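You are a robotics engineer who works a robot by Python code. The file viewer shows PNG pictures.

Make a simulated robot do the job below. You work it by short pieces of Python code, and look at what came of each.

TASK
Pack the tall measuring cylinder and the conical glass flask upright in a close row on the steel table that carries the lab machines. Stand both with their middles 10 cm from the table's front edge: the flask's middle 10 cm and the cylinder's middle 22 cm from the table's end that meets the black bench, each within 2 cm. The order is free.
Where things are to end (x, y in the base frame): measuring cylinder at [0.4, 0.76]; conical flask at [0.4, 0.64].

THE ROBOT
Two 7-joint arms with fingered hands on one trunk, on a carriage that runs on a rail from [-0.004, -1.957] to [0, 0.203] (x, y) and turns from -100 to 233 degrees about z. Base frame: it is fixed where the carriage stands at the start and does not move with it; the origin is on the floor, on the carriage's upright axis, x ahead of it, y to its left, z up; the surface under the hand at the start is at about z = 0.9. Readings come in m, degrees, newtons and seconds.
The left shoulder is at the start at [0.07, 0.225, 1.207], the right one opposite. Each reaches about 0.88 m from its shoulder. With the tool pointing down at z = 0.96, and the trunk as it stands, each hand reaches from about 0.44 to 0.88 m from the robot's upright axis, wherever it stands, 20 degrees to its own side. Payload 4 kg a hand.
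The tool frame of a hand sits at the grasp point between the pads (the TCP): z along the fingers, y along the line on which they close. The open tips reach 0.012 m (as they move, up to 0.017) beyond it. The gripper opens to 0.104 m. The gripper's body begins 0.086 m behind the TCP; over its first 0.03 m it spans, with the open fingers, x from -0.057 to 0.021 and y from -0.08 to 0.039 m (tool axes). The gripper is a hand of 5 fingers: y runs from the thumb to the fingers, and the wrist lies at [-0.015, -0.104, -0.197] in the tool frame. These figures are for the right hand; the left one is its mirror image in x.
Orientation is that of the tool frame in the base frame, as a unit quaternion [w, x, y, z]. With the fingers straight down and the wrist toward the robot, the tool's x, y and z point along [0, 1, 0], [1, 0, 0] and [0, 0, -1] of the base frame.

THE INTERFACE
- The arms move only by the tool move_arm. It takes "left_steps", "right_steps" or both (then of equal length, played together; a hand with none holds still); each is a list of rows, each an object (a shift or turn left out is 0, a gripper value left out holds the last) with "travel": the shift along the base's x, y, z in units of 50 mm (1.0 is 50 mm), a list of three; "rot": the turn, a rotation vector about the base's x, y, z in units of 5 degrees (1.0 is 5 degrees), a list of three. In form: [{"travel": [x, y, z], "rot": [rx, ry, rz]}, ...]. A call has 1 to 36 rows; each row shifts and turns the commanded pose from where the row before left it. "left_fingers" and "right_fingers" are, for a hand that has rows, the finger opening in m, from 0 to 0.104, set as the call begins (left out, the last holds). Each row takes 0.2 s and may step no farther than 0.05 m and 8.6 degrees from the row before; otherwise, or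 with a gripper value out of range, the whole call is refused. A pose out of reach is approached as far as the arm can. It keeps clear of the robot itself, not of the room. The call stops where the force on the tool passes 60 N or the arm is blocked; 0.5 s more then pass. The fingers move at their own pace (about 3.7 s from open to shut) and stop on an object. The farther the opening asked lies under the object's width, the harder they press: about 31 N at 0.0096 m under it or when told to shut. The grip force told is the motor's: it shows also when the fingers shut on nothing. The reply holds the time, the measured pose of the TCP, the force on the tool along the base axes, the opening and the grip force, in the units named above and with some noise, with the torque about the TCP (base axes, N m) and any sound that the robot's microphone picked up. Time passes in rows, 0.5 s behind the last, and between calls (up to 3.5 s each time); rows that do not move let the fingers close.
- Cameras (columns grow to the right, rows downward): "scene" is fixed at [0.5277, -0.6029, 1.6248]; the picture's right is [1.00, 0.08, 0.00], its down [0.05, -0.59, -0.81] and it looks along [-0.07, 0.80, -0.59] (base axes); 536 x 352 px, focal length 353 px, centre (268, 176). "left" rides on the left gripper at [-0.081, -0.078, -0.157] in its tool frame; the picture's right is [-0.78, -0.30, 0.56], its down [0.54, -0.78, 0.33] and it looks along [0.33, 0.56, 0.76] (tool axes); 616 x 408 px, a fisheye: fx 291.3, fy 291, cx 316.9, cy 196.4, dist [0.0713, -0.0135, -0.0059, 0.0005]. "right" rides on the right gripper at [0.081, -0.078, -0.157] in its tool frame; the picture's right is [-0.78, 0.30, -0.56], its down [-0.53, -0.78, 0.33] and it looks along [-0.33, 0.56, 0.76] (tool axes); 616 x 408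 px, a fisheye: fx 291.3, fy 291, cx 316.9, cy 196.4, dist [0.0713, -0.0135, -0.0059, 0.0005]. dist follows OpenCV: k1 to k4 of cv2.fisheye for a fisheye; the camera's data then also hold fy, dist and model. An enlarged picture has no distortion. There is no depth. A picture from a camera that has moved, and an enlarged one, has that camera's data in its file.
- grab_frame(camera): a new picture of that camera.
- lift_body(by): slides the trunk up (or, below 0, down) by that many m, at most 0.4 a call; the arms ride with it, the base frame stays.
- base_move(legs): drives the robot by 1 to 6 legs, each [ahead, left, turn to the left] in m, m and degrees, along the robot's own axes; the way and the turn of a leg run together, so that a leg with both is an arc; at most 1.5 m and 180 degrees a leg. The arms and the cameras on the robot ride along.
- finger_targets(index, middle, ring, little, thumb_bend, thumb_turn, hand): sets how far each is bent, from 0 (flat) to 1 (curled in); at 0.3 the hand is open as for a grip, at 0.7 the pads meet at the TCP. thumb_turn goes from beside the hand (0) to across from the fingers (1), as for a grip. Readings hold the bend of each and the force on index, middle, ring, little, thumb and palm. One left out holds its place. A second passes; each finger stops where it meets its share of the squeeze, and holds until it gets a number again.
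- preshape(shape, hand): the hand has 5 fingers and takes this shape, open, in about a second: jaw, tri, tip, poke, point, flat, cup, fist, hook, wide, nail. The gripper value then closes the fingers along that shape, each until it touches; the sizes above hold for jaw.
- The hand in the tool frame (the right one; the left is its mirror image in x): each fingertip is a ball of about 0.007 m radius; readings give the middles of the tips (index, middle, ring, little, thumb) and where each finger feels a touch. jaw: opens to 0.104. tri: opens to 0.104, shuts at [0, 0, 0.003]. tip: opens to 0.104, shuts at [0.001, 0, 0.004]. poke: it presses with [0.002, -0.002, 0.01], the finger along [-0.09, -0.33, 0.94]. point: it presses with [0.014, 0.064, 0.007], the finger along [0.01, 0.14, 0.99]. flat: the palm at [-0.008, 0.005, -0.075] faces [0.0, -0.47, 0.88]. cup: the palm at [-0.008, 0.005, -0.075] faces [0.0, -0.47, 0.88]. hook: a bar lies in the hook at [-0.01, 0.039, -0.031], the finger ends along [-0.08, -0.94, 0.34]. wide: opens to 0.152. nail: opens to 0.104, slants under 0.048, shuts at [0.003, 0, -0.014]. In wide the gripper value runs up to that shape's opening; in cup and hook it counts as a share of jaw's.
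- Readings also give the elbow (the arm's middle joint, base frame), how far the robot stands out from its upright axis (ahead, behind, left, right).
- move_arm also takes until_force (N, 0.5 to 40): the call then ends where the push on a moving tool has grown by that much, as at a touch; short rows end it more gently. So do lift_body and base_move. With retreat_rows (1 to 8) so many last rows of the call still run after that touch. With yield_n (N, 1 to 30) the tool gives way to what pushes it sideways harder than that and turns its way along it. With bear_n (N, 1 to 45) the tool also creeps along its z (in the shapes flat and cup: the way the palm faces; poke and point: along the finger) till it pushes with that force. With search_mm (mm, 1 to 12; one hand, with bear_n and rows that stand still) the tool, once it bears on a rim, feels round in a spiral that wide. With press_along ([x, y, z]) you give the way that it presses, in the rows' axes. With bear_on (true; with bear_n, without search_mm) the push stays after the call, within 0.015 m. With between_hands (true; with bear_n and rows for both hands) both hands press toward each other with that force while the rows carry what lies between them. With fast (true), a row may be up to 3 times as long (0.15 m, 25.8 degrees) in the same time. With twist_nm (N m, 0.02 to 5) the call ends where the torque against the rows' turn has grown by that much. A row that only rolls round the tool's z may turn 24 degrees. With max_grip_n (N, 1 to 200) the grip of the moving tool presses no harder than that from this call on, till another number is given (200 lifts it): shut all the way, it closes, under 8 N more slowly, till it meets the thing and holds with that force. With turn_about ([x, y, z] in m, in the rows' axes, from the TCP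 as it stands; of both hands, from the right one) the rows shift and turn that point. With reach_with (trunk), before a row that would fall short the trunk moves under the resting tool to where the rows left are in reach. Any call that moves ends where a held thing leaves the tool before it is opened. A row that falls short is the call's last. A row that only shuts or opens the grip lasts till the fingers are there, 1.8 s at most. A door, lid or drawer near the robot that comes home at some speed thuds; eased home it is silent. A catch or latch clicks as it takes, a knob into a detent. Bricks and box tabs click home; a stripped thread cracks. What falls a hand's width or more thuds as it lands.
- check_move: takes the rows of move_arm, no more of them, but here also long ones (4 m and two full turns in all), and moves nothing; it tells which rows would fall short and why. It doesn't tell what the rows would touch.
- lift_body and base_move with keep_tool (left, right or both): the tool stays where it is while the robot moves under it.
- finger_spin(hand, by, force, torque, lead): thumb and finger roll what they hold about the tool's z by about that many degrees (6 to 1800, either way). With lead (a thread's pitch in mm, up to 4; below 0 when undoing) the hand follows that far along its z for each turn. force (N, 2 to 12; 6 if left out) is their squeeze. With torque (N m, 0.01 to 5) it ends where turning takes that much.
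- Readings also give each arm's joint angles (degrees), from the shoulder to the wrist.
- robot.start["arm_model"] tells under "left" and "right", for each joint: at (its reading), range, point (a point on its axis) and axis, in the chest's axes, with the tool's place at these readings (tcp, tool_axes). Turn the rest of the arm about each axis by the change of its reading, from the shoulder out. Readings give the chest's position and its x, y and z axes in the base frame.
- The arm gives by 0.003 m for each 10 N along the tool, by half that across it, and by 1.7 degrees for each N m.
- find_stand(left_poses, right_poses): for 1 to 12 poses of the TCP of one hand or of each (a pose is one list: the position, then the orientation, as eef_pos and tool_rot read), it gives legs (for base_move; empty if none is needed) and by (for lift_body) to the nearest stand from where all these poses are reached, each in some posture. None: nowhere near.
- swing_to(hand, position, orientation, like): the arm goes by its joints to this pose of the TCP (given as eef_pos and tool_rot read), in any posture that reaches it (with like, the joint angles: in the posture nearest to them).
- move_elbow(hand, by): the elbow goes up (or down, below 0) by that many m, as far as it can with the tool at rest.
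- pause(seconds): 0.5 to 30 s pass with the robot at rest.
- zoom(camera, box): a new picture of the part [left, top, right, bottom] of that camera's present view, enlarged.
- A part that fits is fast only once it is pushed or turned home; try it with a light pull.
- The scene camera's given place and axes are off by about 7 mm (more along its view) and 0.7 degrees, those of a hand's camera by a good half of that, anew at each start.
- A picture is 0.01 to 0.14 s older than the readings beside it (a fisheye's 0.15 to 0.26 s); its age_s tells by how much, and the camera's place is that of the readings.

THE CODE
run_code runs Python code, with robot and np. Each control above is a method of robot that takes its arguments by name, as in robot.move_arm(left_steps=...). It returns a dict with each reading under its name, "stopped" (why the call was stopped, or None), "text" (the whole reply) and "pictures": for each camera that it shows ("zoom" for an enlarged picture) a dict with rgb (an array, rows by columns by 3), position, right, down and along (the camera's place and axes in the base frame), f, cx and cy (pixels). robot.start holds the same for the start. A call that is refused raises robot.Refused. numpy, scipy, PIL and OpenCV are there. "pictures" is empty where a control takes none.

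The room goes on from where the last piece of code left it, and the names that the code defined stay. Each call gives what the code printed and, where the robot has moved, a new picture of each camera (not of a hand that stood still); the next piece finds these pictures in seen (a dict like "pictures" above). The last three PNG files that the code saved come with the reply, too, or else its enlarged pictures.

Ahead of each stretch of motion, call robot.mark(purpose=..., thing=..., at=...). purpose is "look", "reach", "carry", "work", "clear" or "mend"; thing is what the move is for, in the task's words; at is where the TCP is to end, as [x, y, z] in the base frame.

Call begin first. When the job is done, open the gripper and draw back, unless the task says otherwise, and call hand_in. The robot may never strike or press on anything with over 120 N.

Request:
begin()

```text
The code runs in /workdir/runs/start0.
time: 0.0
left_eef_pos: [0.2631, 0.3671, 1.1957]
left_tool_rot: [0.001, 0.707, 0.707, 0.0]
left_wrist_force: [0.1, 0.3, -0.5]
left_ft_torque: [0.01, -0.01, -0.02]
left_finger_gap: 0.1039
left_gripper_force: 0.2
left_shape: jaw
left_bend: [0.3, 0.3, 0.3, 0.3, 0.3, 0.97]
left_finger forces: [0.1, 0.0, 0.0, 0.1, 0.0, 0.0]
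left_fingertips: [[-0.0064, 0.0584, 0.0029], [0.0112, 0.0593, 0.0035], [0.0284, 0.06, -0.0002], [0.0427, 0.0574, -0.0191], [-0.0001, -0.0596, 0.0015]]
left_joint angles: [80.2, 121.7, -33.0, 140.9, 115.4, -81.4, 29.0]
left_elbow: [-0.0943, 0.5173, 1.2545]
right_eef_pos: [0.4431, 0.0871, 1.14]
right_tool_rot: [-0.001, 0.708, 0.707, 0.0]
right_wrist_force: [0.3, 0.3, 0.0]
right_ft_torque: [-0.01, 0.02, 0.0]
right_finger_gap: 0.1035
right_gripper_force: 0.0
right_shape: jaw
right_bend: [0.3, 0.3, 0.3, 0.3, 0.3, 0.97]
right_finger forces: [0.0, 0.0, 0.1, 0.0, 0.1, 0.1]
right_fingertips: [[0.0061, 0.0573, 0.0029], [-0.0114, 0.0588, 0.0032], [-0.0278, 0.0588, 0.0], [-0.0427, 0.0569, -0.019], [-0.0001, -0.0592, 0.0022]]
right_joint angles: [113.2, 6.7, -87.6, 107.9, -102.8, 94.9, -79.7]
right_elbow: [0.3851, -0.2439, 1.3403]
trunk travel left (down, up): [-0.702, 0.238]
robot x, y, heading: [0.0022, 0.0001, -0.3]
stands out: [0.519, 0.228, 0.599, 2.177]
chest position: [0.0002, -0.0005, 1.2073]
chest axes: [[1.0, 0.0, 0.0], [0.0, 1.0, 0.0], [0.0, 0.0, 1.0]]
at 0 s; pictures: scene, right, left
```

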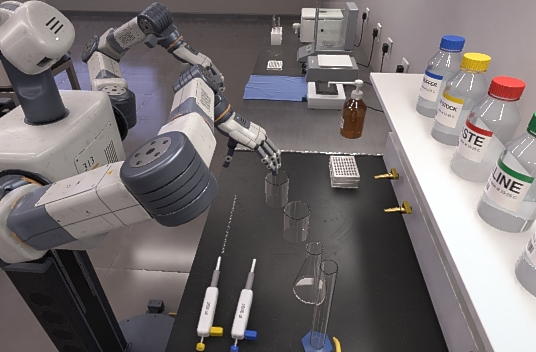

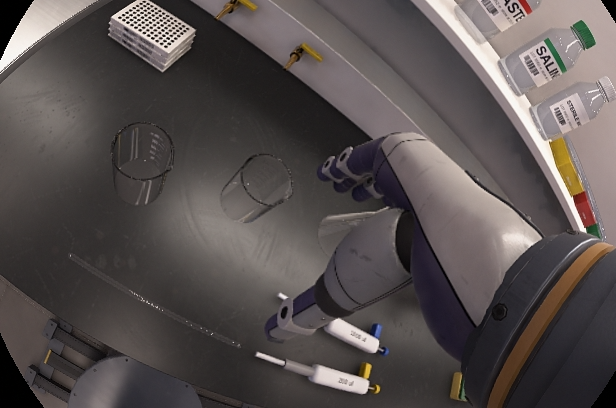

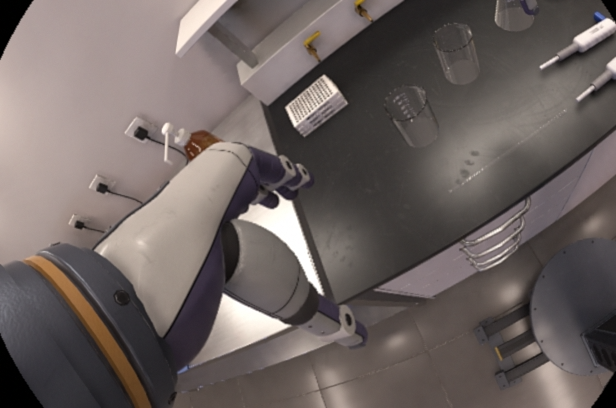

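```python
from PIL import Image
import json
S=robot.start
print(S.keys())
for k,p in S['pictures'].items():
    print(k,{a:b for a,b in p.items() if a!='rgb'})
print(S['arm_model'])
z1=robot.zoom(camera='scene',box=[260,230,380,352])
z2=robot.zoom(camera='scene',box=[200,60,420,200])
z3=robot.zoom(camera='left',box=[456,0,616,110])
for z in (z1,z2,z3):
    p=z['pictures']['zoom'];print(p['rgb'].shape,{a:b for a,b in p.items() if a!='rgb'})
```

```text
dict_keys(['stopped', 'text', 'time', 'left_eef_pos', 'left_tool_rot', 'left_wrist_force', 'left_ft_torque', 'left_finger_gap', 'left_gripper_force', 'left_shape', 'left_bend', 'left_finger forces', 'left_fingertips', 'left_joint angles', 'left_elbow', 'right_eef_pos', 'right_tool_rot', 'right_wrist_force', 'right_ft_torque', 'right_finger_gap', 'right_gripper_force', 'right_shape', 'right_bend', 'right_finger forces', 'right_fingertips', 'right_joint angles', 'right_elbow', 'trunk travel left (down, up)', 'robot x, y, heading', 'stands out', 'chest position', 'chest axes', 'pictures', 'arm_model'])
scene {'position': array([ 0.5277, -0.6029,  1.6248]), 'right': array([0.9964, 0.0843, 0.    ]), 'down': array([ 0.0497, -0.588 , -0.8073]), 'along': array([-0.068 ,  0.8045, -0.5901]), 'f': 353.3, 'cx': 268.0, 'cy': 176.0, 'age_s': 0.035}
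right {'position': array([0.3658, 0.1701, 1.2983]), 'right': array([ 0.2972, -0.7761,  0.5561]), 'down': array([-0.7774, -0.5349, -0.3309]), 'along': array([ 0.5543, -0.3341, -0.7623]), 'f': 291.3, 'cx': 316.9, 'cy': 196.4, 'fy': 291.0, 'dist': array([ 0.0713, -0.0135, -0.0059,  0.0005]), 'model': 'fisheye', 'age_s': 0.222}
left {'position': array([0.1833, 0.2837, 1.3538]), 'right': array([-0.2951, -0.7758, -0.5578]), 'down': array([-0.7766,  0.5347, -0.3329]), 'along': array([ 0.5565,  0.3349, -0.7603]), 'f': 291.3, 'cx': 316.9, 'cy': 196.4, 'fy': 291.0, 'dist': array([ 0.0713, -0.0135, -0.0059,  0.0005]), 'model': 'fisheye', 'age_s': 0.165}
{'left': {'at': [80.16, 121.72, -33.05, 140.89, 115.39, -81.42, 28.96], 'range': [[-66.0, 170.0], [-23.0, 147.0], [-147.0, 147.0], [2.0, 144.0], [-164.0, 164.0], [-115.0, 115.0], [-172.0, 172.0]], 'point': [[0.07, 0.155, 0.0], [0.07, 0.225, 0.0], [0.0171, 0.3118, 0.0092], [-0.0942, 0.5199, 0.0455], [-0.0114, 0.4861, 0.0993], [0.1584, 0.3818, 0.1866], [0.1915, 0.3818, 0.1427]], 'axis': [[0.0, -1.0, 0.0], [0.1709, 0.0, 0.9853], [0.5181, -0.8506, -0.0898], [0.6094, 0.4408, -0.6591], [-0.7806, 0.4791, -0.4013], [-0.3868, -0.8747, -0.292], [-0.6019, -0.0004, 0.7986]], 'slides': [False, False, False, False, False, False, False], 'tcp': [0.2629, 0.3669, -0.0106], 'tool_axes': [[0.0001, 1.0, 0.0006], [1.0, -0.0001, 0.0001], [0.0001, 0.0006, -1.0]]}, 'right': {'at': [113.22, 6.73, -87.59, 107.89, -102.83, 94.87, -79.69], 'range': [[-66.0, 170.0], [-23.0, 147.0], [-147.0, 147.0], [2.0, 144.0], [-164.0, 164.0], [-115.0, 115.0], [-172.0, 172.0]], 'point': [[0.07, -0.155, 0.0], [0.07, -0.225, 0.0], [0.1631, -0.237, 0.0399], [0.3821, -0.245, 0.1348], [0.3802, -0.1408, 0.1387], [0.3381, 0.0725, 0.1301], [0.3712, 0.0725, 0.0862]], 'axis': [[0.0, -1.0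, 0.0], [0.3942, 0.0, -0.919], [0.9127, -0.1173, 0.3915], [-0.3984, -0.0417, 0.9163], [-0.1936, 0.9803, -0.0396], [-0.7857, -0.1791, -0.5921], [0.6018, -0.0001, -0.7986]], 'slides': [False, False, False, False, False, False, False], 'tcp': [0.4425, 0.0875, -0.0671], 'tool_axes': [[0.0, 1.0, -0.0001], [1.0, 0.0, 0.0], [0.0, -0.0001, -1.0]]}}
(352, 536, 3) {'position': array([ 0.5277, -0.6029,  1.6248]), 'right': array([0.9964, 0.0843, 0.    ]), 'down': array([ 0.0497, -0.588 , -0.8073]), 'along': array([-0.068 ,  0.8045, -0.5901]), 'f': 1019.3, 'cx': 118.0, 'cy': -155.8, 'age_s': 0.035}
(352, 536, 3) {'position': array([ 0.5277, -0.6029,  1.6248]), 'right': array([0.9964, 0.0843, 0.    ]), 'down': array([ 0.0497, -0.588 , -0.8073]), 'along': array([-0.068 ,  0.8045, -0.5901]), 'f': 860.8, 'cx': 165.7, 'cy': 288.1, 'age_s': 0.035}
(616, 616, 3) {'position': array([0.1833, 0.2837, 1.3538]), 'right': array([-0.2951, -0.7758, -0.5578]), 'down': array([-0.7766,  0.5347, -0.3329]), 'along': array([ 0.5565,  0.3349, -0.7603]), 'f': 338.4, 'cx': -110.0, 'cy': 725.6, 'age_s': 0.165}
at 0 s; pictures: 002_zoom.png, 003_zoom.png, 004_zoom.png
```

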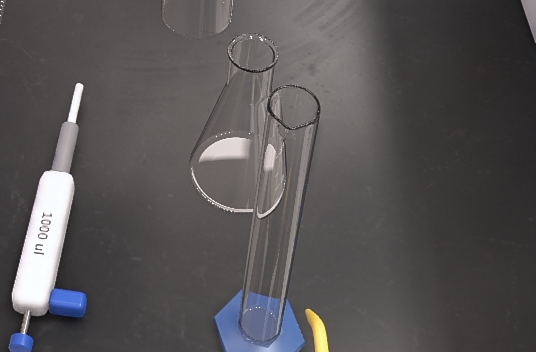

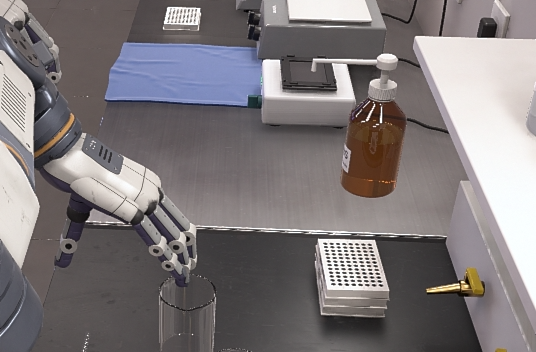

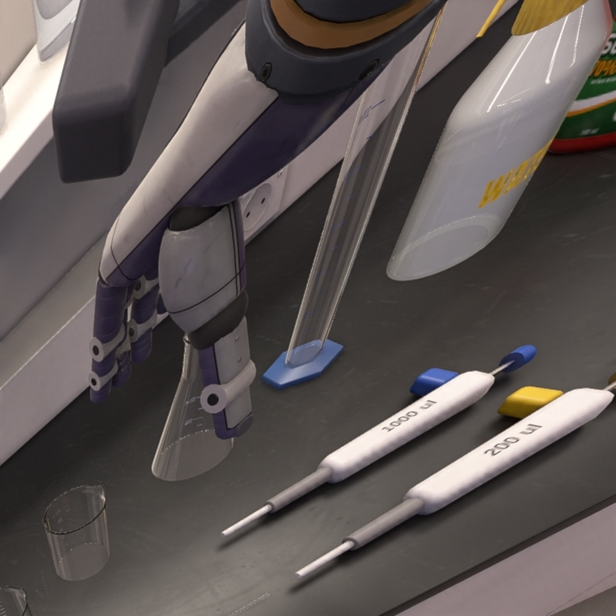

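```python
import cv2
from scipy.spatial.transform import Rotation as Rot
def ray(p,u,v):
    if p.get('model')=='fisheye':
        K=np.array([[p['f'],0,p['cx']],[0,p['fy'],p['cy']],[0,0,1]])
        x,y=cv2.fisheye.undistortPoints(np.array([[[u,v]]],float),K,np.array(p['dist']))[0,0]
    else:
        x,y=(u-p['cx'])/p['f'],(v-p['cy'])/p['f']
    d=x*p['right']+y*p['down']+p['along']
    return np.array(p['position']),d/np.linalg.norm(d)
def onz(p,u,v,z):
    o,d=ray(p,u,v);return o+d*(z-o[2])/d[2]
def proj(p,X):
    X=np.atleast_2d(X)-p['position']
    c=np.stack([X@p['right'],X@p['down'],X@p['along']],1)
    if p.get('model')=='fisheye':
        r=np.hypot(c[:,0],c[:,1]);th=np.arctan2(r,c[:,2]);k=p['dist']
        td=th*(1+k[0]*th**2+k[1]*th**4+k[2]*th**6+k[3]*th**8)
        return np.stack([p['f']*td*c[:,0]/r+p['cx'],p['fy']*td*c[:,1]/r+p['cy']],1)
    return np.stack([p['f']*c[:,0]/c[:,2]+p['cx'],p['f']*c[:,1]/c[:,2]+p['cy']],1)
def tri(*rays):
    A=np.zeros((3,3));b=np.zeros(3)
    for o,d in rays:
        M=np.eye(3)-np.outer(d,d);A+=M;b+=M@o
    X=np.linalg.solve(A,b)
    return X,[np.linalg.norm(np.cross(X-o,d)) for o,d in rays]
np.set_printoptions(precision=4,suppress=True,linewidth=160)
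Z1,Z2,Z3=[z['pictures']['zoom'] for z in (z1,z2,z3)]
print('cyl base',tri(ray(Z1,260,326),ray(Z3,304,353)))
print('flask base',tri(ray(Z1,238,171),ray(Z3,193,457)))
for uv in [(100,222),(440,236),(105,102),(85,222),(124,44)]: print(uv,onz(Z2,*uv,0.9))
def zoom(c,b):
    return robot.zoom(camera=c,box=b)['pictures']['zoom']
Z4=zoom('scene',[285,235,345,310])
Z5=zoom('left',[480,0,560,50])
Z6=zoom('right',[290,170,410,290])
```

```text
cyl base (array([ 0.6025, -0.206 ,  0.9162]), [np.float64(0.006941678920019281), np.float64(0.00694167892001928)])
flask base (array([ 0.5867, -0.0696,  0.906 ]), [np.float64(0.004544463809630723), np.float64(0.004544463809630719)])
(100, 222) [0.3248 0.5544 0.9   ]
(440, 236) [0.8578 0.5581 0.9   ]
(105, 102) [0.2678 1.0116 0.9   ]
(85, 222) [0.3009 0.5524 0.9   ]
(124, 44) [0.2661 1.338  0.9   ]
at 0 s; pictures: 005_zoom.png, 006_zoom.png, 007_zoom.png
```

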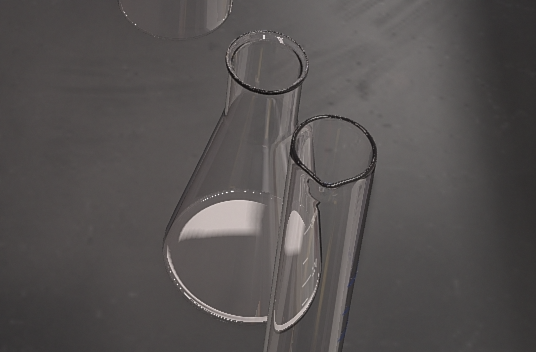

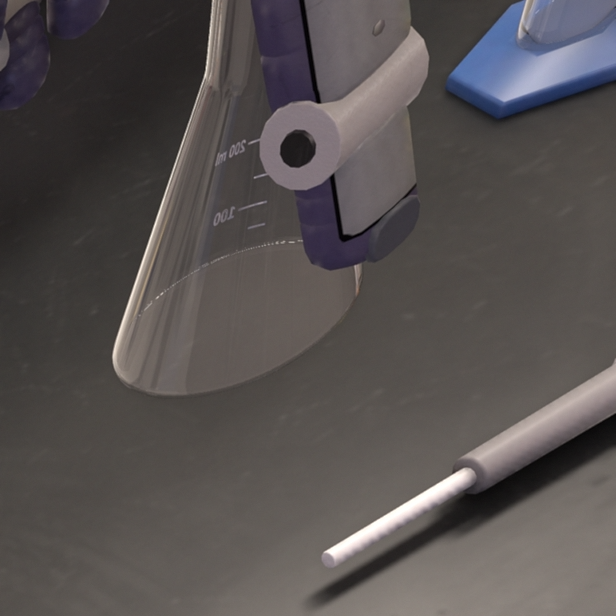

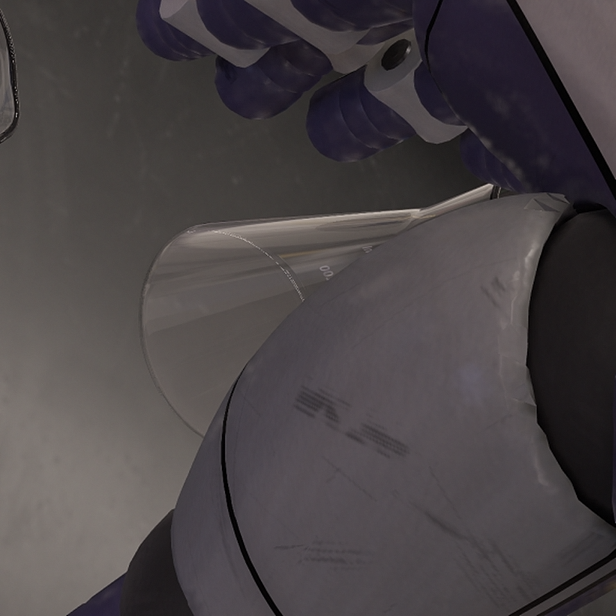

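```python
Z7=zoom('scene',[185,245,285,352])
Z8=zoom('right',[240,270,400,408])
Z9=zoom('right',[90,0,330,230])
```

```text
at 0 s; pictures: 008_zoom.png, 009_zoom.png, 010_zoom.png
```

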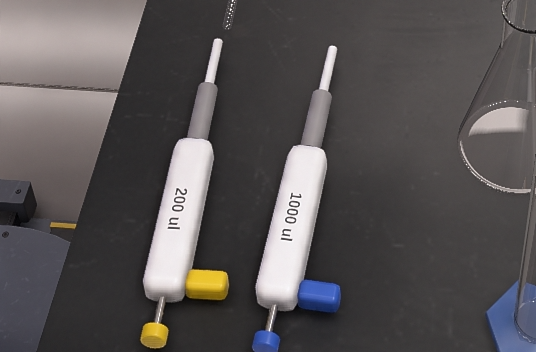

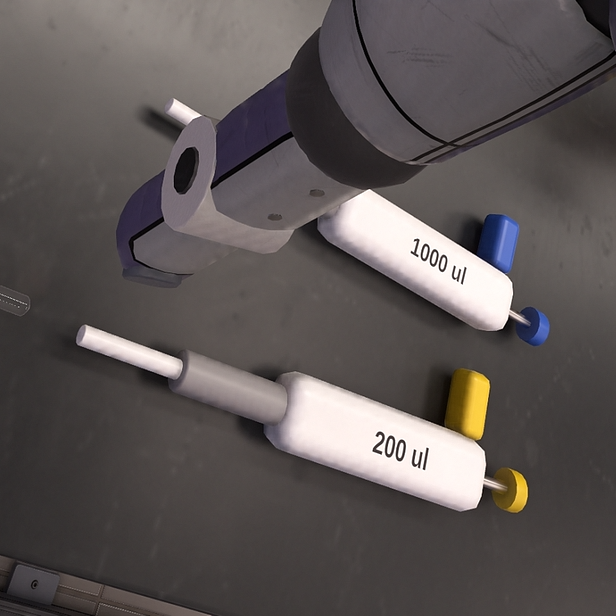

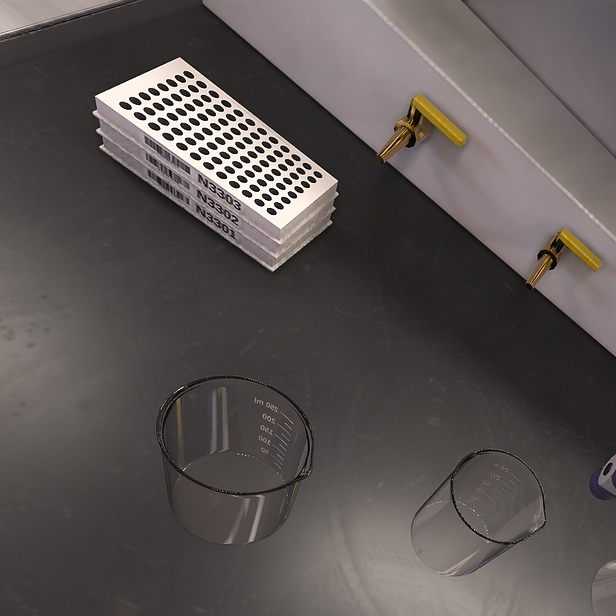

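```python
Z10=zoom('scene',[255,140,420,250])
Z11=zoom('left',[270,0,490,160])
Z12=zoom('left',[170,180,400,400])
```

```text
at 0 s; pictures: 011_zoom.png, 012_zoom.png, 013_zoom.png
```

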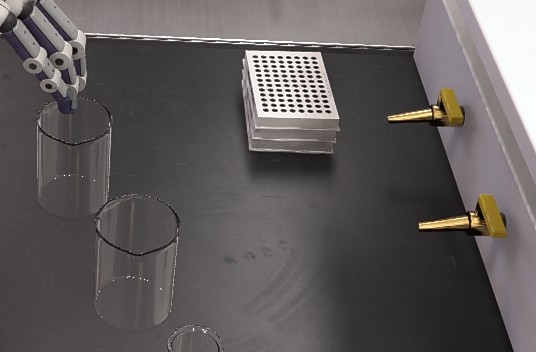

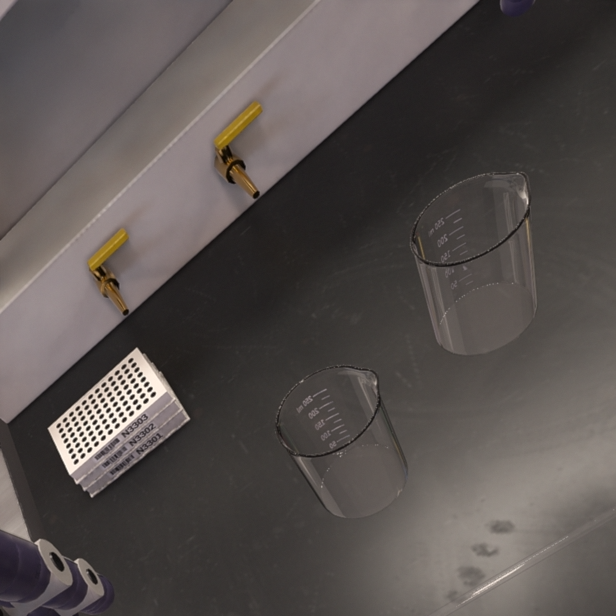

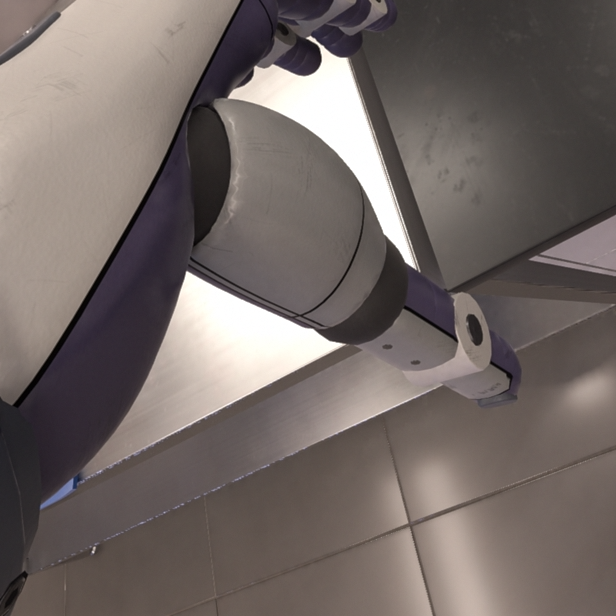

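```python
from scipy.optimize import least_squares
obs={
'p200':[('s',Z7,218,41),('r',Z8,82,335),('l',Z3,299,573)],
'p1000':[('s',Z7,333,48),('r',Z8,171,106),('l',Z5,329,559)],
'yk':[('s',Z7,154,335),('r',Z8,511,490)],
'bk':[('s',Z7,265,342),('r',Z8,533,326),('l',Z3,520,357)],
'c1':[('s',Z10,258,117),('r',Z9,281,229),('l',Z11,169,391)],
'c2':[('s',Z10,339,119),('r',Z9,337,180),('l',Z11,137,348)],
'c3':[('s',Z10,246,51),('r',Z9,95,96),('l',Z11,71,474)],
'c4':[('s',Z10,320,53),('r',Z9,181,58),('l',Z11,48,428)],
't1':[('s',Z10,389,119),('r',Z9,381,159),('l',Z11,126,312)],
't2':[('s',Z10,420,226),('r',Z9,530,286),('l',Z11,256,195)],
}
def corr(p,c):
    q=dict(p);B=np.stack([p['right'],p['down'],p['along']],1)
    B2=B@Rot.from_rotvec(c[3:]).as_matrix()
    q['position']=p['position']+B@c[:3];q['right'],q['down'],q['along']=B2.T
    return q
names=list(obs)
X0=np.array([tri(*[ray(p,u,v) for _,p,u,v in obs[n]])[0] for n in names])
sig={'s':np.r_[.005,.005,.008,[np.radians(.5)]*3],'r':np.r_[.003,.003,.004,[np.radians(.3)]*3],'l':np.r_[.003,.003,.004,[np.radians(.3)]*3]}
def res(x):
    C=dict(zip('srl',x[:18].reshape(3,6)));X=x[18:].reshape(-1,3);r=[]
    for n,Xi in zip(names,X):
        for c,p,u,v in obs[n]: r+=list((proj(corr(p,C[c]),Xi)[0]-[u,v])/1.2)
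    for c in 'srl': r+=list(C[c]/sig[c])
    return np.array(r)
sol=least_squares(res,np.r_[np.zeros(18),X0.ravel()],x_scale=0.01)
CC=dict(zip('srl',sol.x[:18].reshape(3,6)))
print(CC,sol.cost);print(sol.fun)
for n,a,b in zip(names,X0,sol.x[18:].reshape(-1,3)):print(n,a,b)
cs=lambda p:corr(p,CC['s']);cr=lambda p:corr(p,CC['r']);cl=lambda p:corr(p,CC['l'])
print('cyl base',tri(ray(cs(Z1),260,326),ray(cl(Z3),304,353)))
print('flask base',tri(ray(cs(Z4),243,256),ray(cl(Z5),240,318)))
for uv in [(100,222),(440,236),(105,102),(85,222),(124,44)]: print(uv,onz(cs(Z2),*uv,0.9))
for uv in [(345,345),(80,472),(415,268),(352,70),(445,290),(365,55),(610,208)]: print(uv,onz(cl(Z12),*uv,0.9))
print('beakers',tri(ray(cs(Z10),74,196),ray(cr(Z9),232,498),ray(cl(Z11),364,480)),tri(ray(cs(Z10),133,303),ray(cl(Z11),487,318)))
print('beaker tops',tri(ray(cs(Z10),74,121),ray(cr(Z9),235,435),ray(cl(Z11),329,411)),tri(ray(cs(Z10),138,224),ray(cr(Z9),498,497),ray(cl(Z11),471,219)))
```

```text
{'s': array([ 0.0083,  0.0042,  0.0092,  0.0009,  0.0088, -0.0033]), 'r': array([ 0.0014,  0.0026, -0.0017, -0.0043,  0.0038, -0.0029]), 'l': array([-0.0019,  0.0011, -0.0016,  0.0046, -0.0018,  0.0015])} 11.01199428031252
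[ 0.0071 -0.2911  0.776   0.2661 -0.6567  1.3583 -0.101   0.1966 -0.7955 -0.5202  0.3733 -0.3796  0.1121  0.0079 -0.0075  0.0694  0.5352 -0.0121 -0.0489
  0.4662 -0.1018 -0.0699 -0.2114 -0.0043  0.1906  0.6749 -1.1397 -0.109   0.0468 -0.2673  0.2388  0.0765  0.0116  0.2952 -0.1566 -0.5366  0.3795  0.2491
 -0.4914  0.4776  0.4477 -0.3068 -0.2806 -0.2181  1.0476 -0.0367 -0.1423  0.5028 -0.2355 -0.4774  0.2863 -0.2675 -0.4376  0.7568 -0.3713 -0.7284 -0.0254
 -0.4617  1.652   0.8422  1.1515  0.1015  1.0125 -0.3818  0.4606  0.8727 -0.4185 -0.8253  0.7207 -0.5628 -0.6297  0.3694 -0.3997  0.8814 -0.3375  0.2905]
p200 [ 0.3652 -0.0008  0.9186] [ 0.3704 -0.0026  0.9161]
p1000 [0.4536 0.0007 0.919 ] [ 0.46   -0.0024  0.9159]
yk [ 0.3684 -0.2353  0.9118] [ 0.3753 -0.2356  0.9154]
bk [ 0.4396 -0.2326  0.9145] [ 0.4442 -0.2344  0.9157]
c1 [0.6663 0.3279 0.9578] [0.6803 0.331  0.9487]
c2 [0.7466 0.333  0.9568] [0.7614 0.3354 0.9487]
c3 [0.6608 0.4457 0.96  ] [0.6762 0.4536 0.949 ]
c4 [0.7405 0.4502 0.9589] [0.757  0.4565 0.9489]
t1 [0.7921 0.3232 0.9656] [0.8069 0.3247 0.9584]
t2 [0.7954 0.1687 0.9628] [0.8075 0.1663 0.9582]
cyl base (array([ 0.6115, -0.2081,  0.9166]), [np.float64(0.0006301910265225982), np.float64(0.0006301910265224828)])
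flask base (array([ 0.5978, -0.0733,  0.9056]), [np.float64(0.0009619133506790881), np.float64(0.0009619133506789492)])
(100, 222) [0.3465 0.5484 0.9   ]
(440, 236) [0.8752 0.556  0.9   ]
(105, 102) [0.2924 1.0011 0.9   ]
(85, 222) [0.323  0.5462 0.9   ]
(124, 44) [0.2922 1.3251 0.9   ]
(345, 345) [0.2995 0.6313 0.9   ]
(80, 472) [0.3071 0.9974 0.9   ]
(415, 268) [0.3284 0.5451 0.9   ]
(352, 70) [0.532  0.5455 0.9   ]
(445, 290) [0.3022 0.5255 0.9   ]
(365, 55) [0.538  0.5263 0.9   ]
(610, 208) [0.3005 0.3806 0.9   ]
beakers (array([0.5008, 0.2434, 0.9052]), [np.float64(0.0013695057706756629), np.float64(0.0013652977669899556), np.float64(0.0017498729700622388)]) (array([0.5609, 0.1039, 0.9055]), [np.float64(0.0009391914796760492), np.float64(0.0009391914796758916)])
beaker tops (array([0.4993, 0.2434, 0.9967]), [np.float64(0.0008655692017343243), np.float64(0.002550086316882857), np.float64(0.002311664702354262)]) (array([0.56  , 0.1041, 0.9969]), [np.float64(0.0009971474482304533), np.float64(0.001392692695611345), np.float64(0.001540904468112217)])
at 0 s; pictures: none, as the robot has not moved
```

```python
def onaxis(p,u,v,xy):
    return tri(ray(p,u,v),(np.r_[xy,0],np.array([0,0,1.])))
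F=np.array([0.598,-0.073]);Cy=np.array([0.6115,-0.208])
ft=onaxis(cs(Z4),266.5,62,F);print('flask top',ft)
ct=onaxis(cs(Z4),334,149,Cy);print('cyl top',ct)
def wid(p,X,px): return px*((X-p['position'])@p['along'])/p['f']
print('rim',wid(cs(Z4),ft[0],84),'neck',wid(cs(Z4),ft[0]-[0,0,.03],73),'base',wid(cs(Z4),np.r_[F,.905],158),'cyl',wid(cs(Z4),ct[0],85), wid(cs(Z1),np.r_[Cy,.916],41))
print('neck bottom',onaxis(cs(Z4),262,112,F),onaxis(cl(Z5),255,65,F))
print('cyl foot',[onz(cs(Z1),u,v,.912) for u,v in [(214,316),(243,288),(304,343),(288,302)]],[onz(cl(Z3),u,v,.912) for u,v in [(263,375),(280,385),(322,372),(342,346)]])
print('wash bottle',onz(cl(Z3),440,255,.903))
Z13=zoom('left',[500,0,616,40])
Z14=zoom('scene',[296,290,376,352])
Z15=zoom('right',[400,0,616,260])
```

```text
flask top (array([ 0.5981, -0.073 ,  1.0487]), [np.float64(0.00011929165497734995), np.float64(0.00011929165497728045)])
cyl top (array([ 0.6104, -0.2078,  1.1524]), [np.float64(0.0011049482054964839), np.float64(0.0011049482054967155)])
rim 0.03814963993403077 neck 0.033932260096247426 base 0.0798271288760557 cyl 0.029866137272741837 0.029028317928906203
neck bottom (array([ 0.5985, -0.0731,  1.0149]), [np.float64(0.0005165412169871292), np.float64(0.0005165412169870367)]) (array([ 0.5993, -0.0715,  1.0066]), [np.float64(0.0019372283391334271), np.float64(0.0019372283391333128)])
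cyl foot [array([ 0.5788, -0.2012,  0.912 ]), array([ 0.6  , -0.178,  0.912]), array([ 0.6419, -0.2157,  0.912 ]), array([ 0.6323, -0.1862,  0.912 ])] [array([ 0.6299, -0.1799,  0.912 ]), array([ 0.5983, -0.1729,  0.912 ]), array([ 0.5745, -0.196 ,  0.912 ]), array([ 0.5885, -0.2271,  0.912 ])]
wash bottle [ 0.6181 -0.3452  0.903 ]
at 0 s; pictures: 014_zoom.png, 015_zoom.png, 016_zoom.png
```

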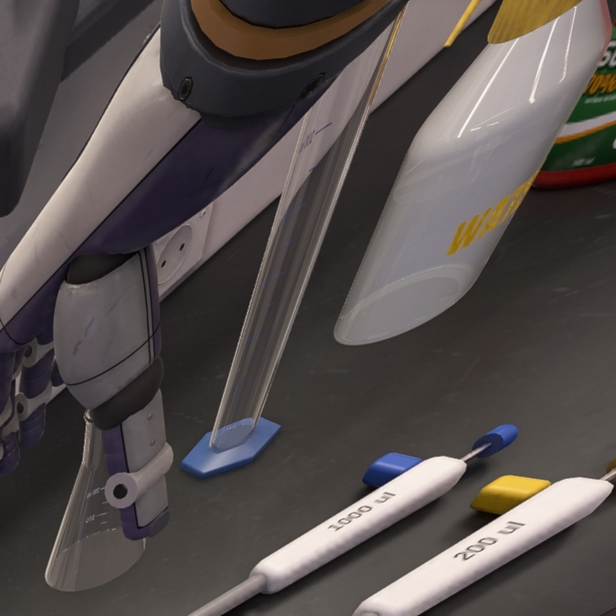

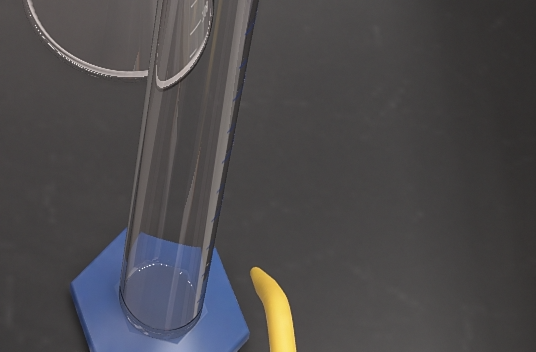

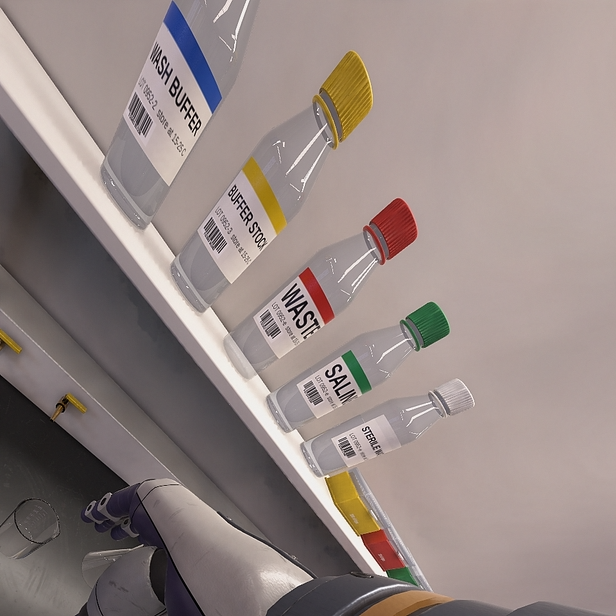

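```python
P0=S['pictures']
print('shelf corner',tri(ray(cs(Z2),415,37),ray(cl(P0['left']),177,52)))
print('nozzle',tri(ray(cs(Z14),255,270),ray(cl(Z13),448,45)))
print('soap',onz(cs(Z2),368,180,.903))
Rdown=np.array([[0,1,0],[1,0,0],[0,0,-1.]]).T
def Ryaw(a): return Rot.from_euler('z',a,degrees=True)*Rot.from_matrix(Rdown)
def q2R(q): return Rot.from_quat([q[1],q[2],q[3],q[0]])
def R2q(R): x,y,z,w=R.as_quat();return [w,x,y,z]
def rows_from(poses):
    out=[]
    for (p0,R0),(p1,R1) in zip(poses[:-1],poses[1:]):
        out.append({'travel':[float(v) for v in (np.array(p1)-np.array(p0))/0.05],'rot':[float(v) for v in np.degrees((R1*R0.inv()).as_rotvec())/5]})
    return out
last=S
def cur(h): return (np.array(last[h+'_eef_pos']),q2R(last[h+'_tool_rot']))
for yaw in (-20,-40,-60):
    L=[cur('left'),([0.48,0.1,1.22],Ryaw(yaw/2)),([0.61,-0.208,1.2],Ryaw(yaw)),([0.61,-0.208,1.13],Ryaw(yaw)),([0.6,-0.208,1.2],Ryaw(yaw)),([0.48,-0.15,1.25],Ryaw(yaw)),([0.42,0.25,1.26],Ryaw(yaw/2)),([0.4,0.76,1.2],Ryaw(30)),([0.4,0.76,1.13],Ryaw(30))]
    Rr=[cur('right'),([0.38,-0.2,1.18],Ryaw(0)),([0.3,-0.38,1.2],Ryaw(0))]+[([0.3,-0.38,1.2],Ryaw(0))]*6
    r=robot.check_move(left_steps=rows_from(L),right_steps=rows_from(Rr));print(yaw,r['text'])
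print(r.keys())
```

```text
shelf corner (array([0.7738, 0.5161, 1.2249]), [np.float64(0.00022400017173839322), np.float64(0.00022400017173879682)])
nozzle (array([ 0.6205, -0.2842,  1.0725]), [np.float64(0.0004946823458587745), np.float64(0.0004946823458588258)])
soap [0.7825 0.7201 0.903 ]
-20 every row is in reach
left fingertips at the last pose, as now bent (base frame): [[0.453, 0.784, 1.128], [0.445, 0.799, 1.127], [0.438, 0.814, 1.131], [0.428, 0.826, 1.15], [0.349, 0.73, 1.129]]
right fingertips at the last pose, as now bent (base frame): [[0.357, -0.374, 1.197], [0.358, -0.391, 1.196], [0.358, -0.408, 1.2], [0.356, -0.422, 1.219], [0.24, -0.38, 1.198]]
-40 every row is in reach
left fingertips at the last pose, as now bent (base frame): [[0.453, 0.784, 1.128], [0.445, 0.799, 1.127], [0.438, 0.814, 1.131], [0.428, 0.826, 1.15], [0.349, 0.73, 1.129]]
right fingertips at the last pose, as now bent (base frame): [[0.357, -0.374, 1.197], [0.358, -0.391, 1.196], [0.358, -0.408, 1.2], [0.356, -0.422, 1.219], [0.24, -0.38, 1.198]]
-60 every row is in reach
left fingertips at the last pose, as now bent (base frame): [[0.453, 0.784, 1.128], [0.445, 0.799, 1.127], [0.438, 0.814, 1.131], [0.428, 0.826, 1.15], [0.349, 0.73, 1.129]]
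right fingertips at the last pose, as now bent (base frame): [[0.357, -0.374, 1.197], [0.358, -0.391, 1.196], [0.358, -0.408, 1.2], [0.356, -0.422, 1.219], [0.24, -0.38, 1.198]]
dict_keys(['stopped', 'text', 'every row is in reach', 'left fingertips at the last pose, as now bent (base frame)', 'right fingertips at the last pose, as now bent (base frame)', 'pictures'])
at 0 s; pictures: scene
```

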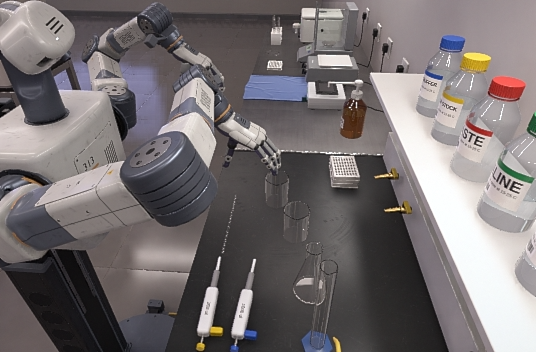

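```python
from scipy.interpolate import PchipInterpolator
from scipy.spatial.transform import Slerp
def path(W,n=None,vmax=0.04,ramp=0.25):
    P=np.array([w[0] for w in W],float);Rs=Rot.concatenate([w[1] for w in W])
    s=np.r_[0,np.cumsum(np.linalg.norm(np.diff(P,axis=0),axis=1)+1e-6)]
    f=PchipInterpolator(s,P);ss=np.linspace(0,s[-1],800);PP=f(ss)
    a=np.r_[0,np.cumsum(np.linalg.norm(np.diff(PP,axis=0),axis=1)+1e-12)]
    if n is None:n=max(3,int(np.ceil(a[-1]/vmax/(1-ramp))))
    t=(np.arange(n)+.5)/n;v=np.minimum(1,np.minimum(t,1-t)/ramp);u=np.r_[0,np.cumsum(v)]/v.sum()
    sk=np.clip(np.interp(u*a[-1],a,ss),0,s[-1]);sl=Slerp(s,Rs)
    return [(f(k),sl(k)) for k in sk]
def show(r,h='left'):
    global last;last=r
    print('stopped:',r['stopped'],'t',r['time'])
    for k in r:
        if k.startswith(h+'_') or not(k.startswith('left_') or k.startswith('right_') or k in('text','pictures','stopped','time','chest axes','stands out')):print(' ',k,r[k])
YF=-25
pre=np.r_[F,1.095]-Ryaw(YF).apply([0.002,0,0])
Lp=path([cur('left'),([0.50,0.11,1.17],Ryaw(YF*.6)),(pre,Ryaw(YF))],n=20)
Rp=path([cur('right'),([0.40,-0.15,1.17],Ryaw(0)),([0.30,-0.36,1.2],Ryaw(0))],n=20)
c=robot.check_move(left_steps=rows_from(Lp),right_steps=rows_from(Rp));print(c['text'])
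if 'every row is in reach' in c['text']:
    robot.mark(purpose='reach',thing='conical flask',at=[0.597,-0.075,1.03])
    show(robot.preshape(shape='tri',hand='left'))
    show(robot.move_arm(left_steps=rows_from(Lp),right_steps=rows_from(Rp),left_fingers=0.07))
```

```text
every row is in reach
left fingertips at the last pose, as now bent (base frame): [[0.647, -0.105, 1.093], [0.655, -0.09, 1.092], [0.663, -0.075, 1.096], [0.667, -0.06, 1.115], [0.544, -0.05, 1.094]]
right fingertips at the last pose, as now bent (base frame): [[0.357, -0.354, 1.197], [0.358, -0.371, 1.196], [0.358, -0.388, 1.2], [0.356, -0.403, 1.219], [0.24, -0.36, 1.198]]
stopped: None t 0.9
  left_eef_pos [0.2631, 0.3671, 1.1958]
  left_tool_rot [0.001, 0.707, 0.707, 0.0]
  left_wrist_force [0.7, 0.0, -0.1]
  left_ft_torque [-0.01, 0.0, 0.01]
  left_finger_gap 0.102
  left_gripper_force 0.1
  left_shape tri
  left_bend [0.31, 0.3, 0.92, 0.92, 0.3, 0.97]
  left_finger forces [0.0, 0.1, 0.0, 0.1, 0.0, 0.0]
  left_fingertips [[-0.0093, 0.0577, 0.0031], [0.0097, 0.059, 0.0042], [0.0248, -0.0081, -0.0497], [0.0366, -0.0088, -0.0558], [-0.0001, -0.0596, 0.0015]]
  left_joint angles [80.2, 121.7, -33.0, 140.9, 115.4, -81.4, 29.0]
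  left_elbow [-0.0943, 0.5173, 1.2545]
  trunk travel left (down, up) [-0.702, 0.238]
  robot x, y, heading [0.0022, 0.0001, -0.3]
  chest position [0.0002, -0.0005, 1.2073]
stopped: None t 5.7
  left_eef_pos [0.5967, -0.0743, 1.0956]
  left_tool_rot [-0.003, 0.844, 0.536, 0.002]
  left_wrist_force [0.2, 1.2, -0.1]
  left_ft_torque [-0.02, -0.02, 0.02]
  left_finger_gap 0.0697
  left_gripper_force 0.0
  left_shape tri
  left_bend [0.43, 0.43, 0.95, 0.96, 0.43, 0.99]
  left_finger forces [0.1, 0.0, 0.0, 0.0, 0.0, 0.0]
  left_fingertips [[-0.0091, 0.0424, 0.0044], [0.0086, 0.0422, 0.0038], [0.0248, -0.0065, -0.0549], [0.0365, -0.0094, -0.0622], [0.0006, -0.0433, 0.0034]]
  left_joint angles [86.3, 10.7, -70.2, 86.5, 57.4, -83.6, 46.0]
  left_elbow [0.4055, 0.268, 1.1931]
  left joints allow a turn about the tool's z of [110.0, -100.0]
  right joints allow a turn about the tool's z of [20.0, -30.0]
  trunk travel left (down, up) [-0.702, 0.238]
  robot x, y, heading [0.0022, 0.0001, -0.3]
  chest position [0.0001, -0.0005, 1.2073]
at 6 s; pictures: scene, right, left
```

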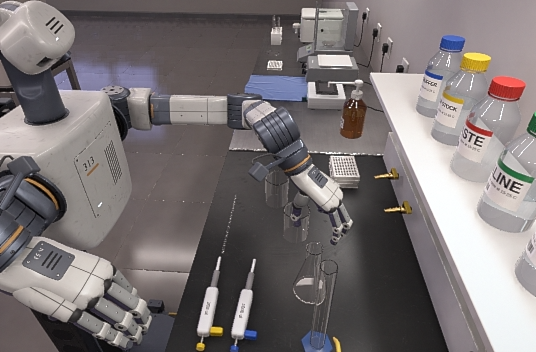

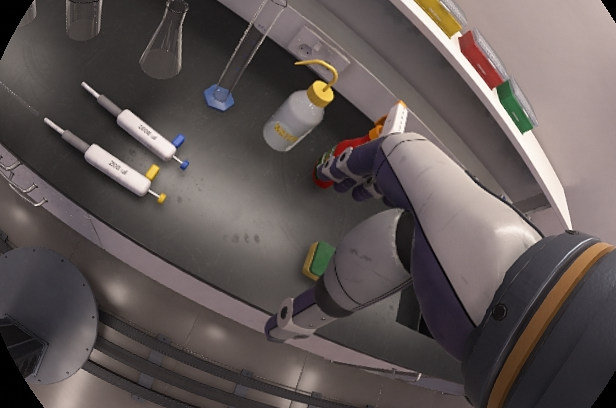

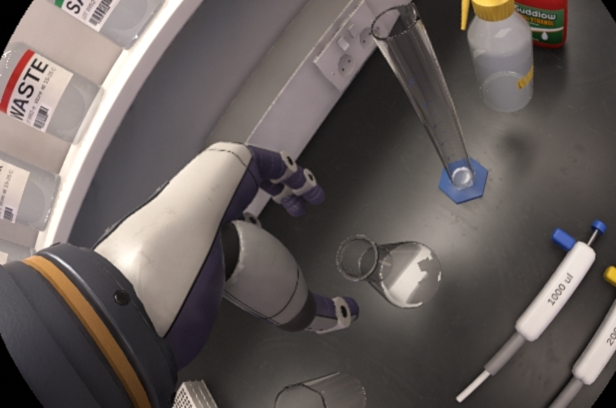

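```python
A1=zoom('left',[315,200,455,340]);A2=zoom('left',[340,0,520,215]);A3=zoom('right',[125,0,305,120])
def circ(c,z,r,n=36):
    t=np.linspace(0,2*np.pi,n,endpoint=False);return np.stack([c[0]+r*np.cos(t),c[1]+r*np.sin(t),np.full(n,z)],1)
def overlay(p,sets,name):
    im=np.ascontiguousarray(p['rgb']).copy()
    for X in sets:
        for u,v in proj(p,X):
            if abs(u)<5000 and abs(v)<5000: cv2.circle(im,(int(round(u)),int(round(v))),1,(0,255,0),-1)
    Image.fromarray(im).save(name)
flaskM=lambda F,dz=0:[circ(F,1.0487+dz,.019),circ(F,.9056+dz,.04)]
cylM=lambda C,dz=0:[circ(C,1.1524+dz,.015,18),circ(C,.9166+dz,.015,18)]
overlay(cl(A1),flaskM(F),'a1.png');overlay(cl(A2),cylM(Cy),'a2.png');overlay(cr(A3),flaskM(F)+cylM(Cy),'a3.png')
```

```text
at 6 s; pictures: a1.png, a2.png, a3.png
```

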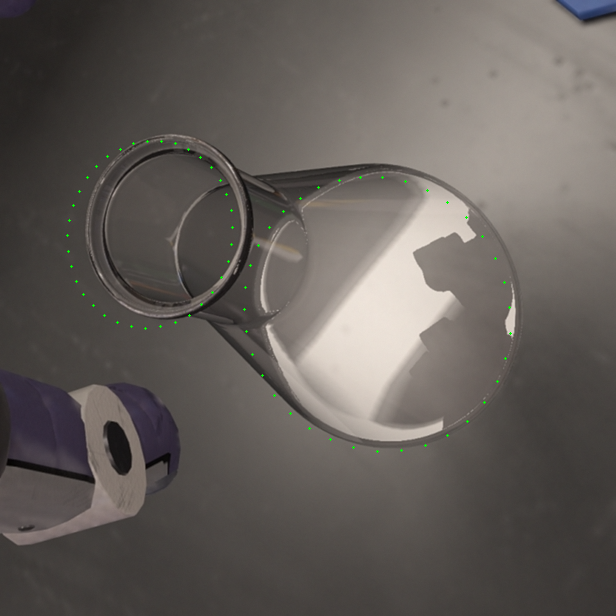

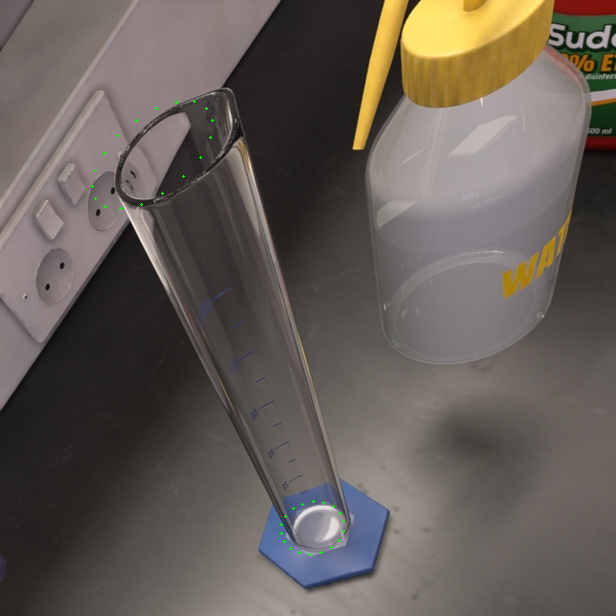

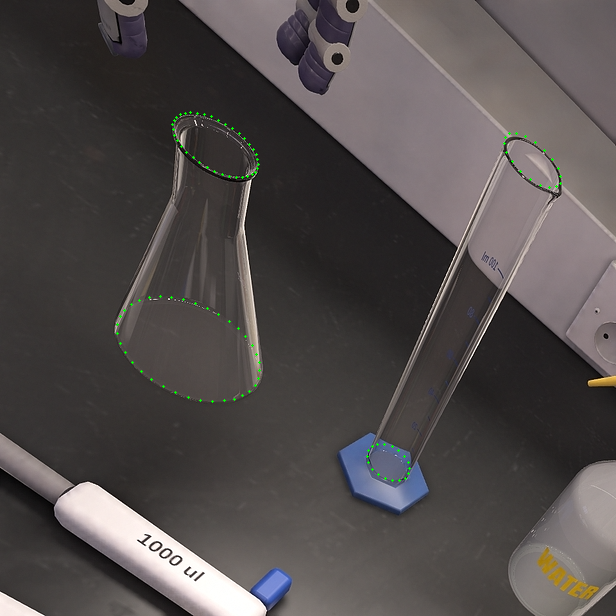

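```python
A4=zoom('left',[440,205,616,408]);A5=zoom('right',[35,70,200,215]);A6=zoom('left',[260,160,380,340])
def tips(h='left'):
    p,R=cur(h);return p+R.apply(np.array(last[h+'_fingertips']))
T=tips();print(T);print(proj(cl(A6),T),proj(A6,T),proj(cr(A3),T))
```

```text
[[ 0.6312 -0.1005  1.091 ]
 [ 0.6386 -0.0844  1.0917]
 [ 0.6014 -0.0495  1.1507]
 [ 0.6037 -0.0377  1.1581]
 [ 0.5578 -0.0553  1.0923]]
[[297.3639 110.8555]
 [238.5731 150.7954]
 [ 27.8808 325.3082]
 [-53.2338 367.0809]
 [391.8185 497.3485]] [[287.5321 111.2843]
 [228.4546 151.309 ]
 [ 11.7865 329.3311]
 [-70.5055 371.581 ]
 [379.904  502.0547]] [[ 319.3041   88.6489]
 [ 298.0784   56.3717]
 [ 193.5536 -146.3812]
 [ 169.3633 -199.4138]
 [ 129.6569   46.5674]]
at 6 s; pictures: 028_zoom.png, 029_zoom.png, 030_zoom.png
```

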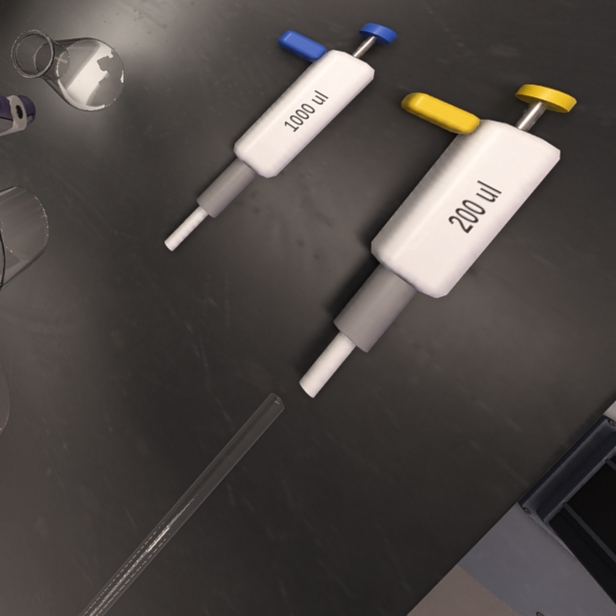

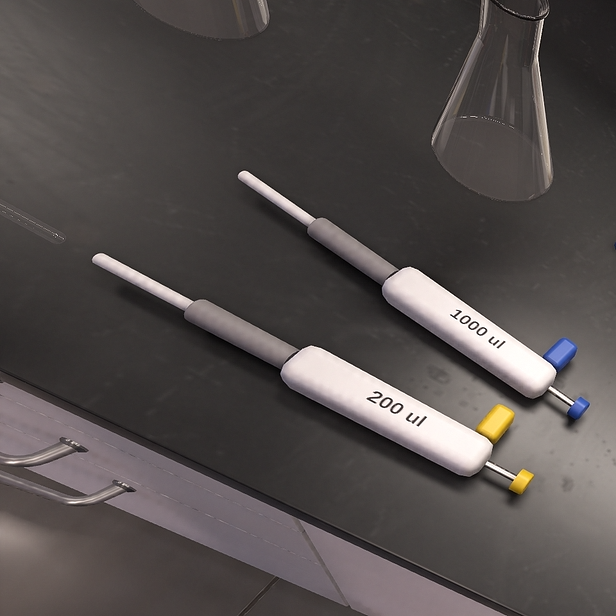

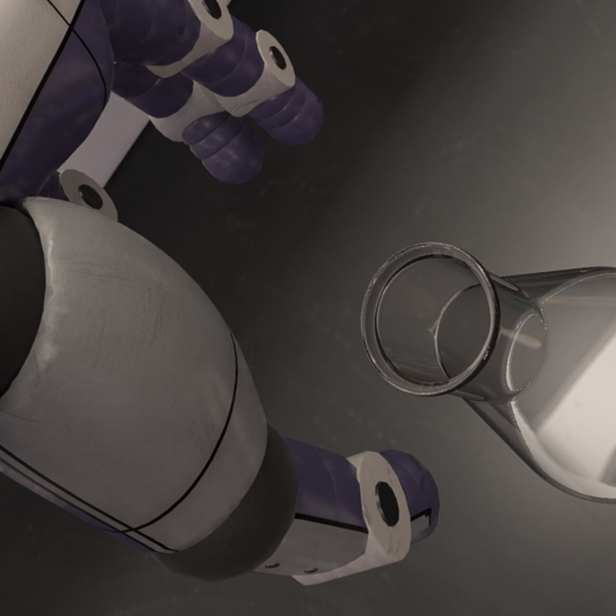

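```python
obs['p200']+=[('l',A4,308,388),('r',A5,97,259)]
obs['p1000']+=[('l',A4,170,246),('r',A5,242,176)]
obs['yk']+=[('l',A4,546,98),('r',A5,521,481)]
obs['bk']+=[('l',A4,378,33),('r',A5,578,408)]
obs['ftop']=[('s',Z4,266.5,62),('l',A1,169,227),('r',A3,216,147)]
obs['fbot']=[('s',Z4,243,256),('l',Z5,240,318),('r',A3,188,349)]
obs['ctop']=[('s',Z4,334,149),('l',A2,178,151),('r',A3,532,166)]
obs['cbot']=[('s',Z1,260,326),('l',Z3,304,353),('l',A2,320,527),('r',A3,390,466)]
names=list(obs)
X0=np.array([tri(*[ray(p,u,v) for _,p,u,v in obs[n]])[0] for n in names])
known=[('l',A6,T[0],294,115,5),('l',A6,T[1],235,155,5),('r',A3,T[0],316,80,3),('r',A3,T[1],293,49,3),('r',A3,T[4],130,42,3)]
def res2(x):
    C=dict(zip('srl',x[:18].reshape(3,6)));r=list(res(x))
    for c,p,X,u,v,s in known:r+=list((proj(corr(p,C[c]),X)[0]-[u,v])/s)
    return np.array(r)
sol=least_squares(res2,np.r_[np.zeros(18),X0.ravel()],x_scale=0.01,loss='soft_l1',f_scale=2)
CC=dict(zip('srl',sol.x[:18].reshape(3,6)))
print(CC,sol.cost);print(np.round(sol.fun,1))
PT=dict(zip(names,sol.x[18:].reshape(-1,3)))
for n in PT:print(n,PT[n])
for uv in [(345,345),(80,472),(415,268),(352,70),(445,290),(365,55),(610,208)]: print(uv,onz(cl(Z12),*uv,0.9))
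for uv in [(100,222),(440,236),(105,102),(85,222),(124,44)]: print(uv,onz(cs(Z2),*uv,0.9))
print(onaxis(cr(A3),209,218,PT['ftop'][:2]))
```

```text
{'s': array([ 0.0017,  0.0078,  0.0051,  0.0022,  0.0117, -0.0028]), 'r': array([ 0.0008,  0.0049, -0.0028, -0.0085,  0.0061,  0.0003]), 'l': array([-0.0025, -0.0001, -0.0046,  0.0021,  0.0009,  0.0092])} 31.148517432960276
[ 0.3 -0.1  0.5  1.2 -0.9  2.4 -0.8  1.   1.2 -0.5  0.4  0.2 -0.3  0.2  0.7  0.5 -0.8 -0.1  0.4 -1.2  0.1  0.1 -0.2 -0.4  0.4  0.1  0.1 -0.1  0.8  0.8  0.1
  0.2 -0.  -0.3  0.3  0.8 -0.5 -0.6  0.  -0.2  0.1  0.7 -0.9 -0.1  0.1 -0.3  0.1  0.1  0.1  0.2  0.1 -0.6  0.2  0.1  0.2  0.4  0.5 -0.1 -0.4 -0.3  1.5 -0.2
 -0.2  0.6 -0.3 -0.5  0.3 -0.4 -0.5  0.9 -0.5 -0.5 -0.3 -0.7  0.7 -0.7  0.3 -0.1 -0.4  0.2 -1.9 -0.4 -1.7 -0.7  1.   1.7 -0.5  0.2 -0.3  0.   0.3  0.   0.3
  0.   0.5  0.4 -0.1 -1.4 -2.3  0.   0.3  1.6  0.6  0.3  1.3 -0.3  0.3  1.6 -0.7 -1.6  1.2  0.1 -0.8 -0.  -1.1  0.4  0.2  1.7  0.7 -0.2  1.  -0.3 -0.   0.3
  0.5 -0.2 -1.4 -1.2]
p200 [ 0.3663 -0.0048  0.9133]
p1000 [ 0.4565 -0.0051  0.914 ]
yk [ 0.3704 -0.2391  0.9131]
bk [ 0.4398 -0.2385  0.9134]
c1 [0.6781 0.3282 0.9483]
c2 [0.7591 0.3323 0.9482]
c3 [0.6742 0.4505 0.9489]
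c4 [0.7549 0.4529 0.9488]
t1 [0.8047 0.3214 0.9577]
t2 [0.805 0.163 0.957]
ftop [ 0.5947 -0.0766  1.0477]
fbot [ 0.5937 -0.0761  0.9042]
ctop [ 0.6047 -0.2126  1.1519]
cbot [ 0.6072 -0.2119  0.9137]
(345, 345) [0.299  0.6334 0.9   ]
(80, 472) [0.3088 1.0039 0.9   ]
(415, 268) [0.3275 0.5462 0.9   ]
(352, 70) [0.5315 0.5449 0.9   ]
(445, 290) [0.301  0.5266 0.9   ]
(365, 55) [0.5373 0.5255 0.9   ]
(610, 208) [0.2985 0.3808 0.9   ]
(100, 222) [0.3439 0.5456 0.9   ]
(440, 236) [0.8737 0.5528 0.9   ]
(105, 102) [0.2908 1.0005 0.9   ]
(85, 222) [0.3204 0.5435 0.9   ]
(124, 44) [0.2912 1.3265 0.9   ]
(array([ 0.5949, -0.077 ,  1.0063]), [np.float64(0.0004773041285672725), np.float64(0.00047730412856723196)])
at 6 s; pictures: none, as the robot has not moved
```

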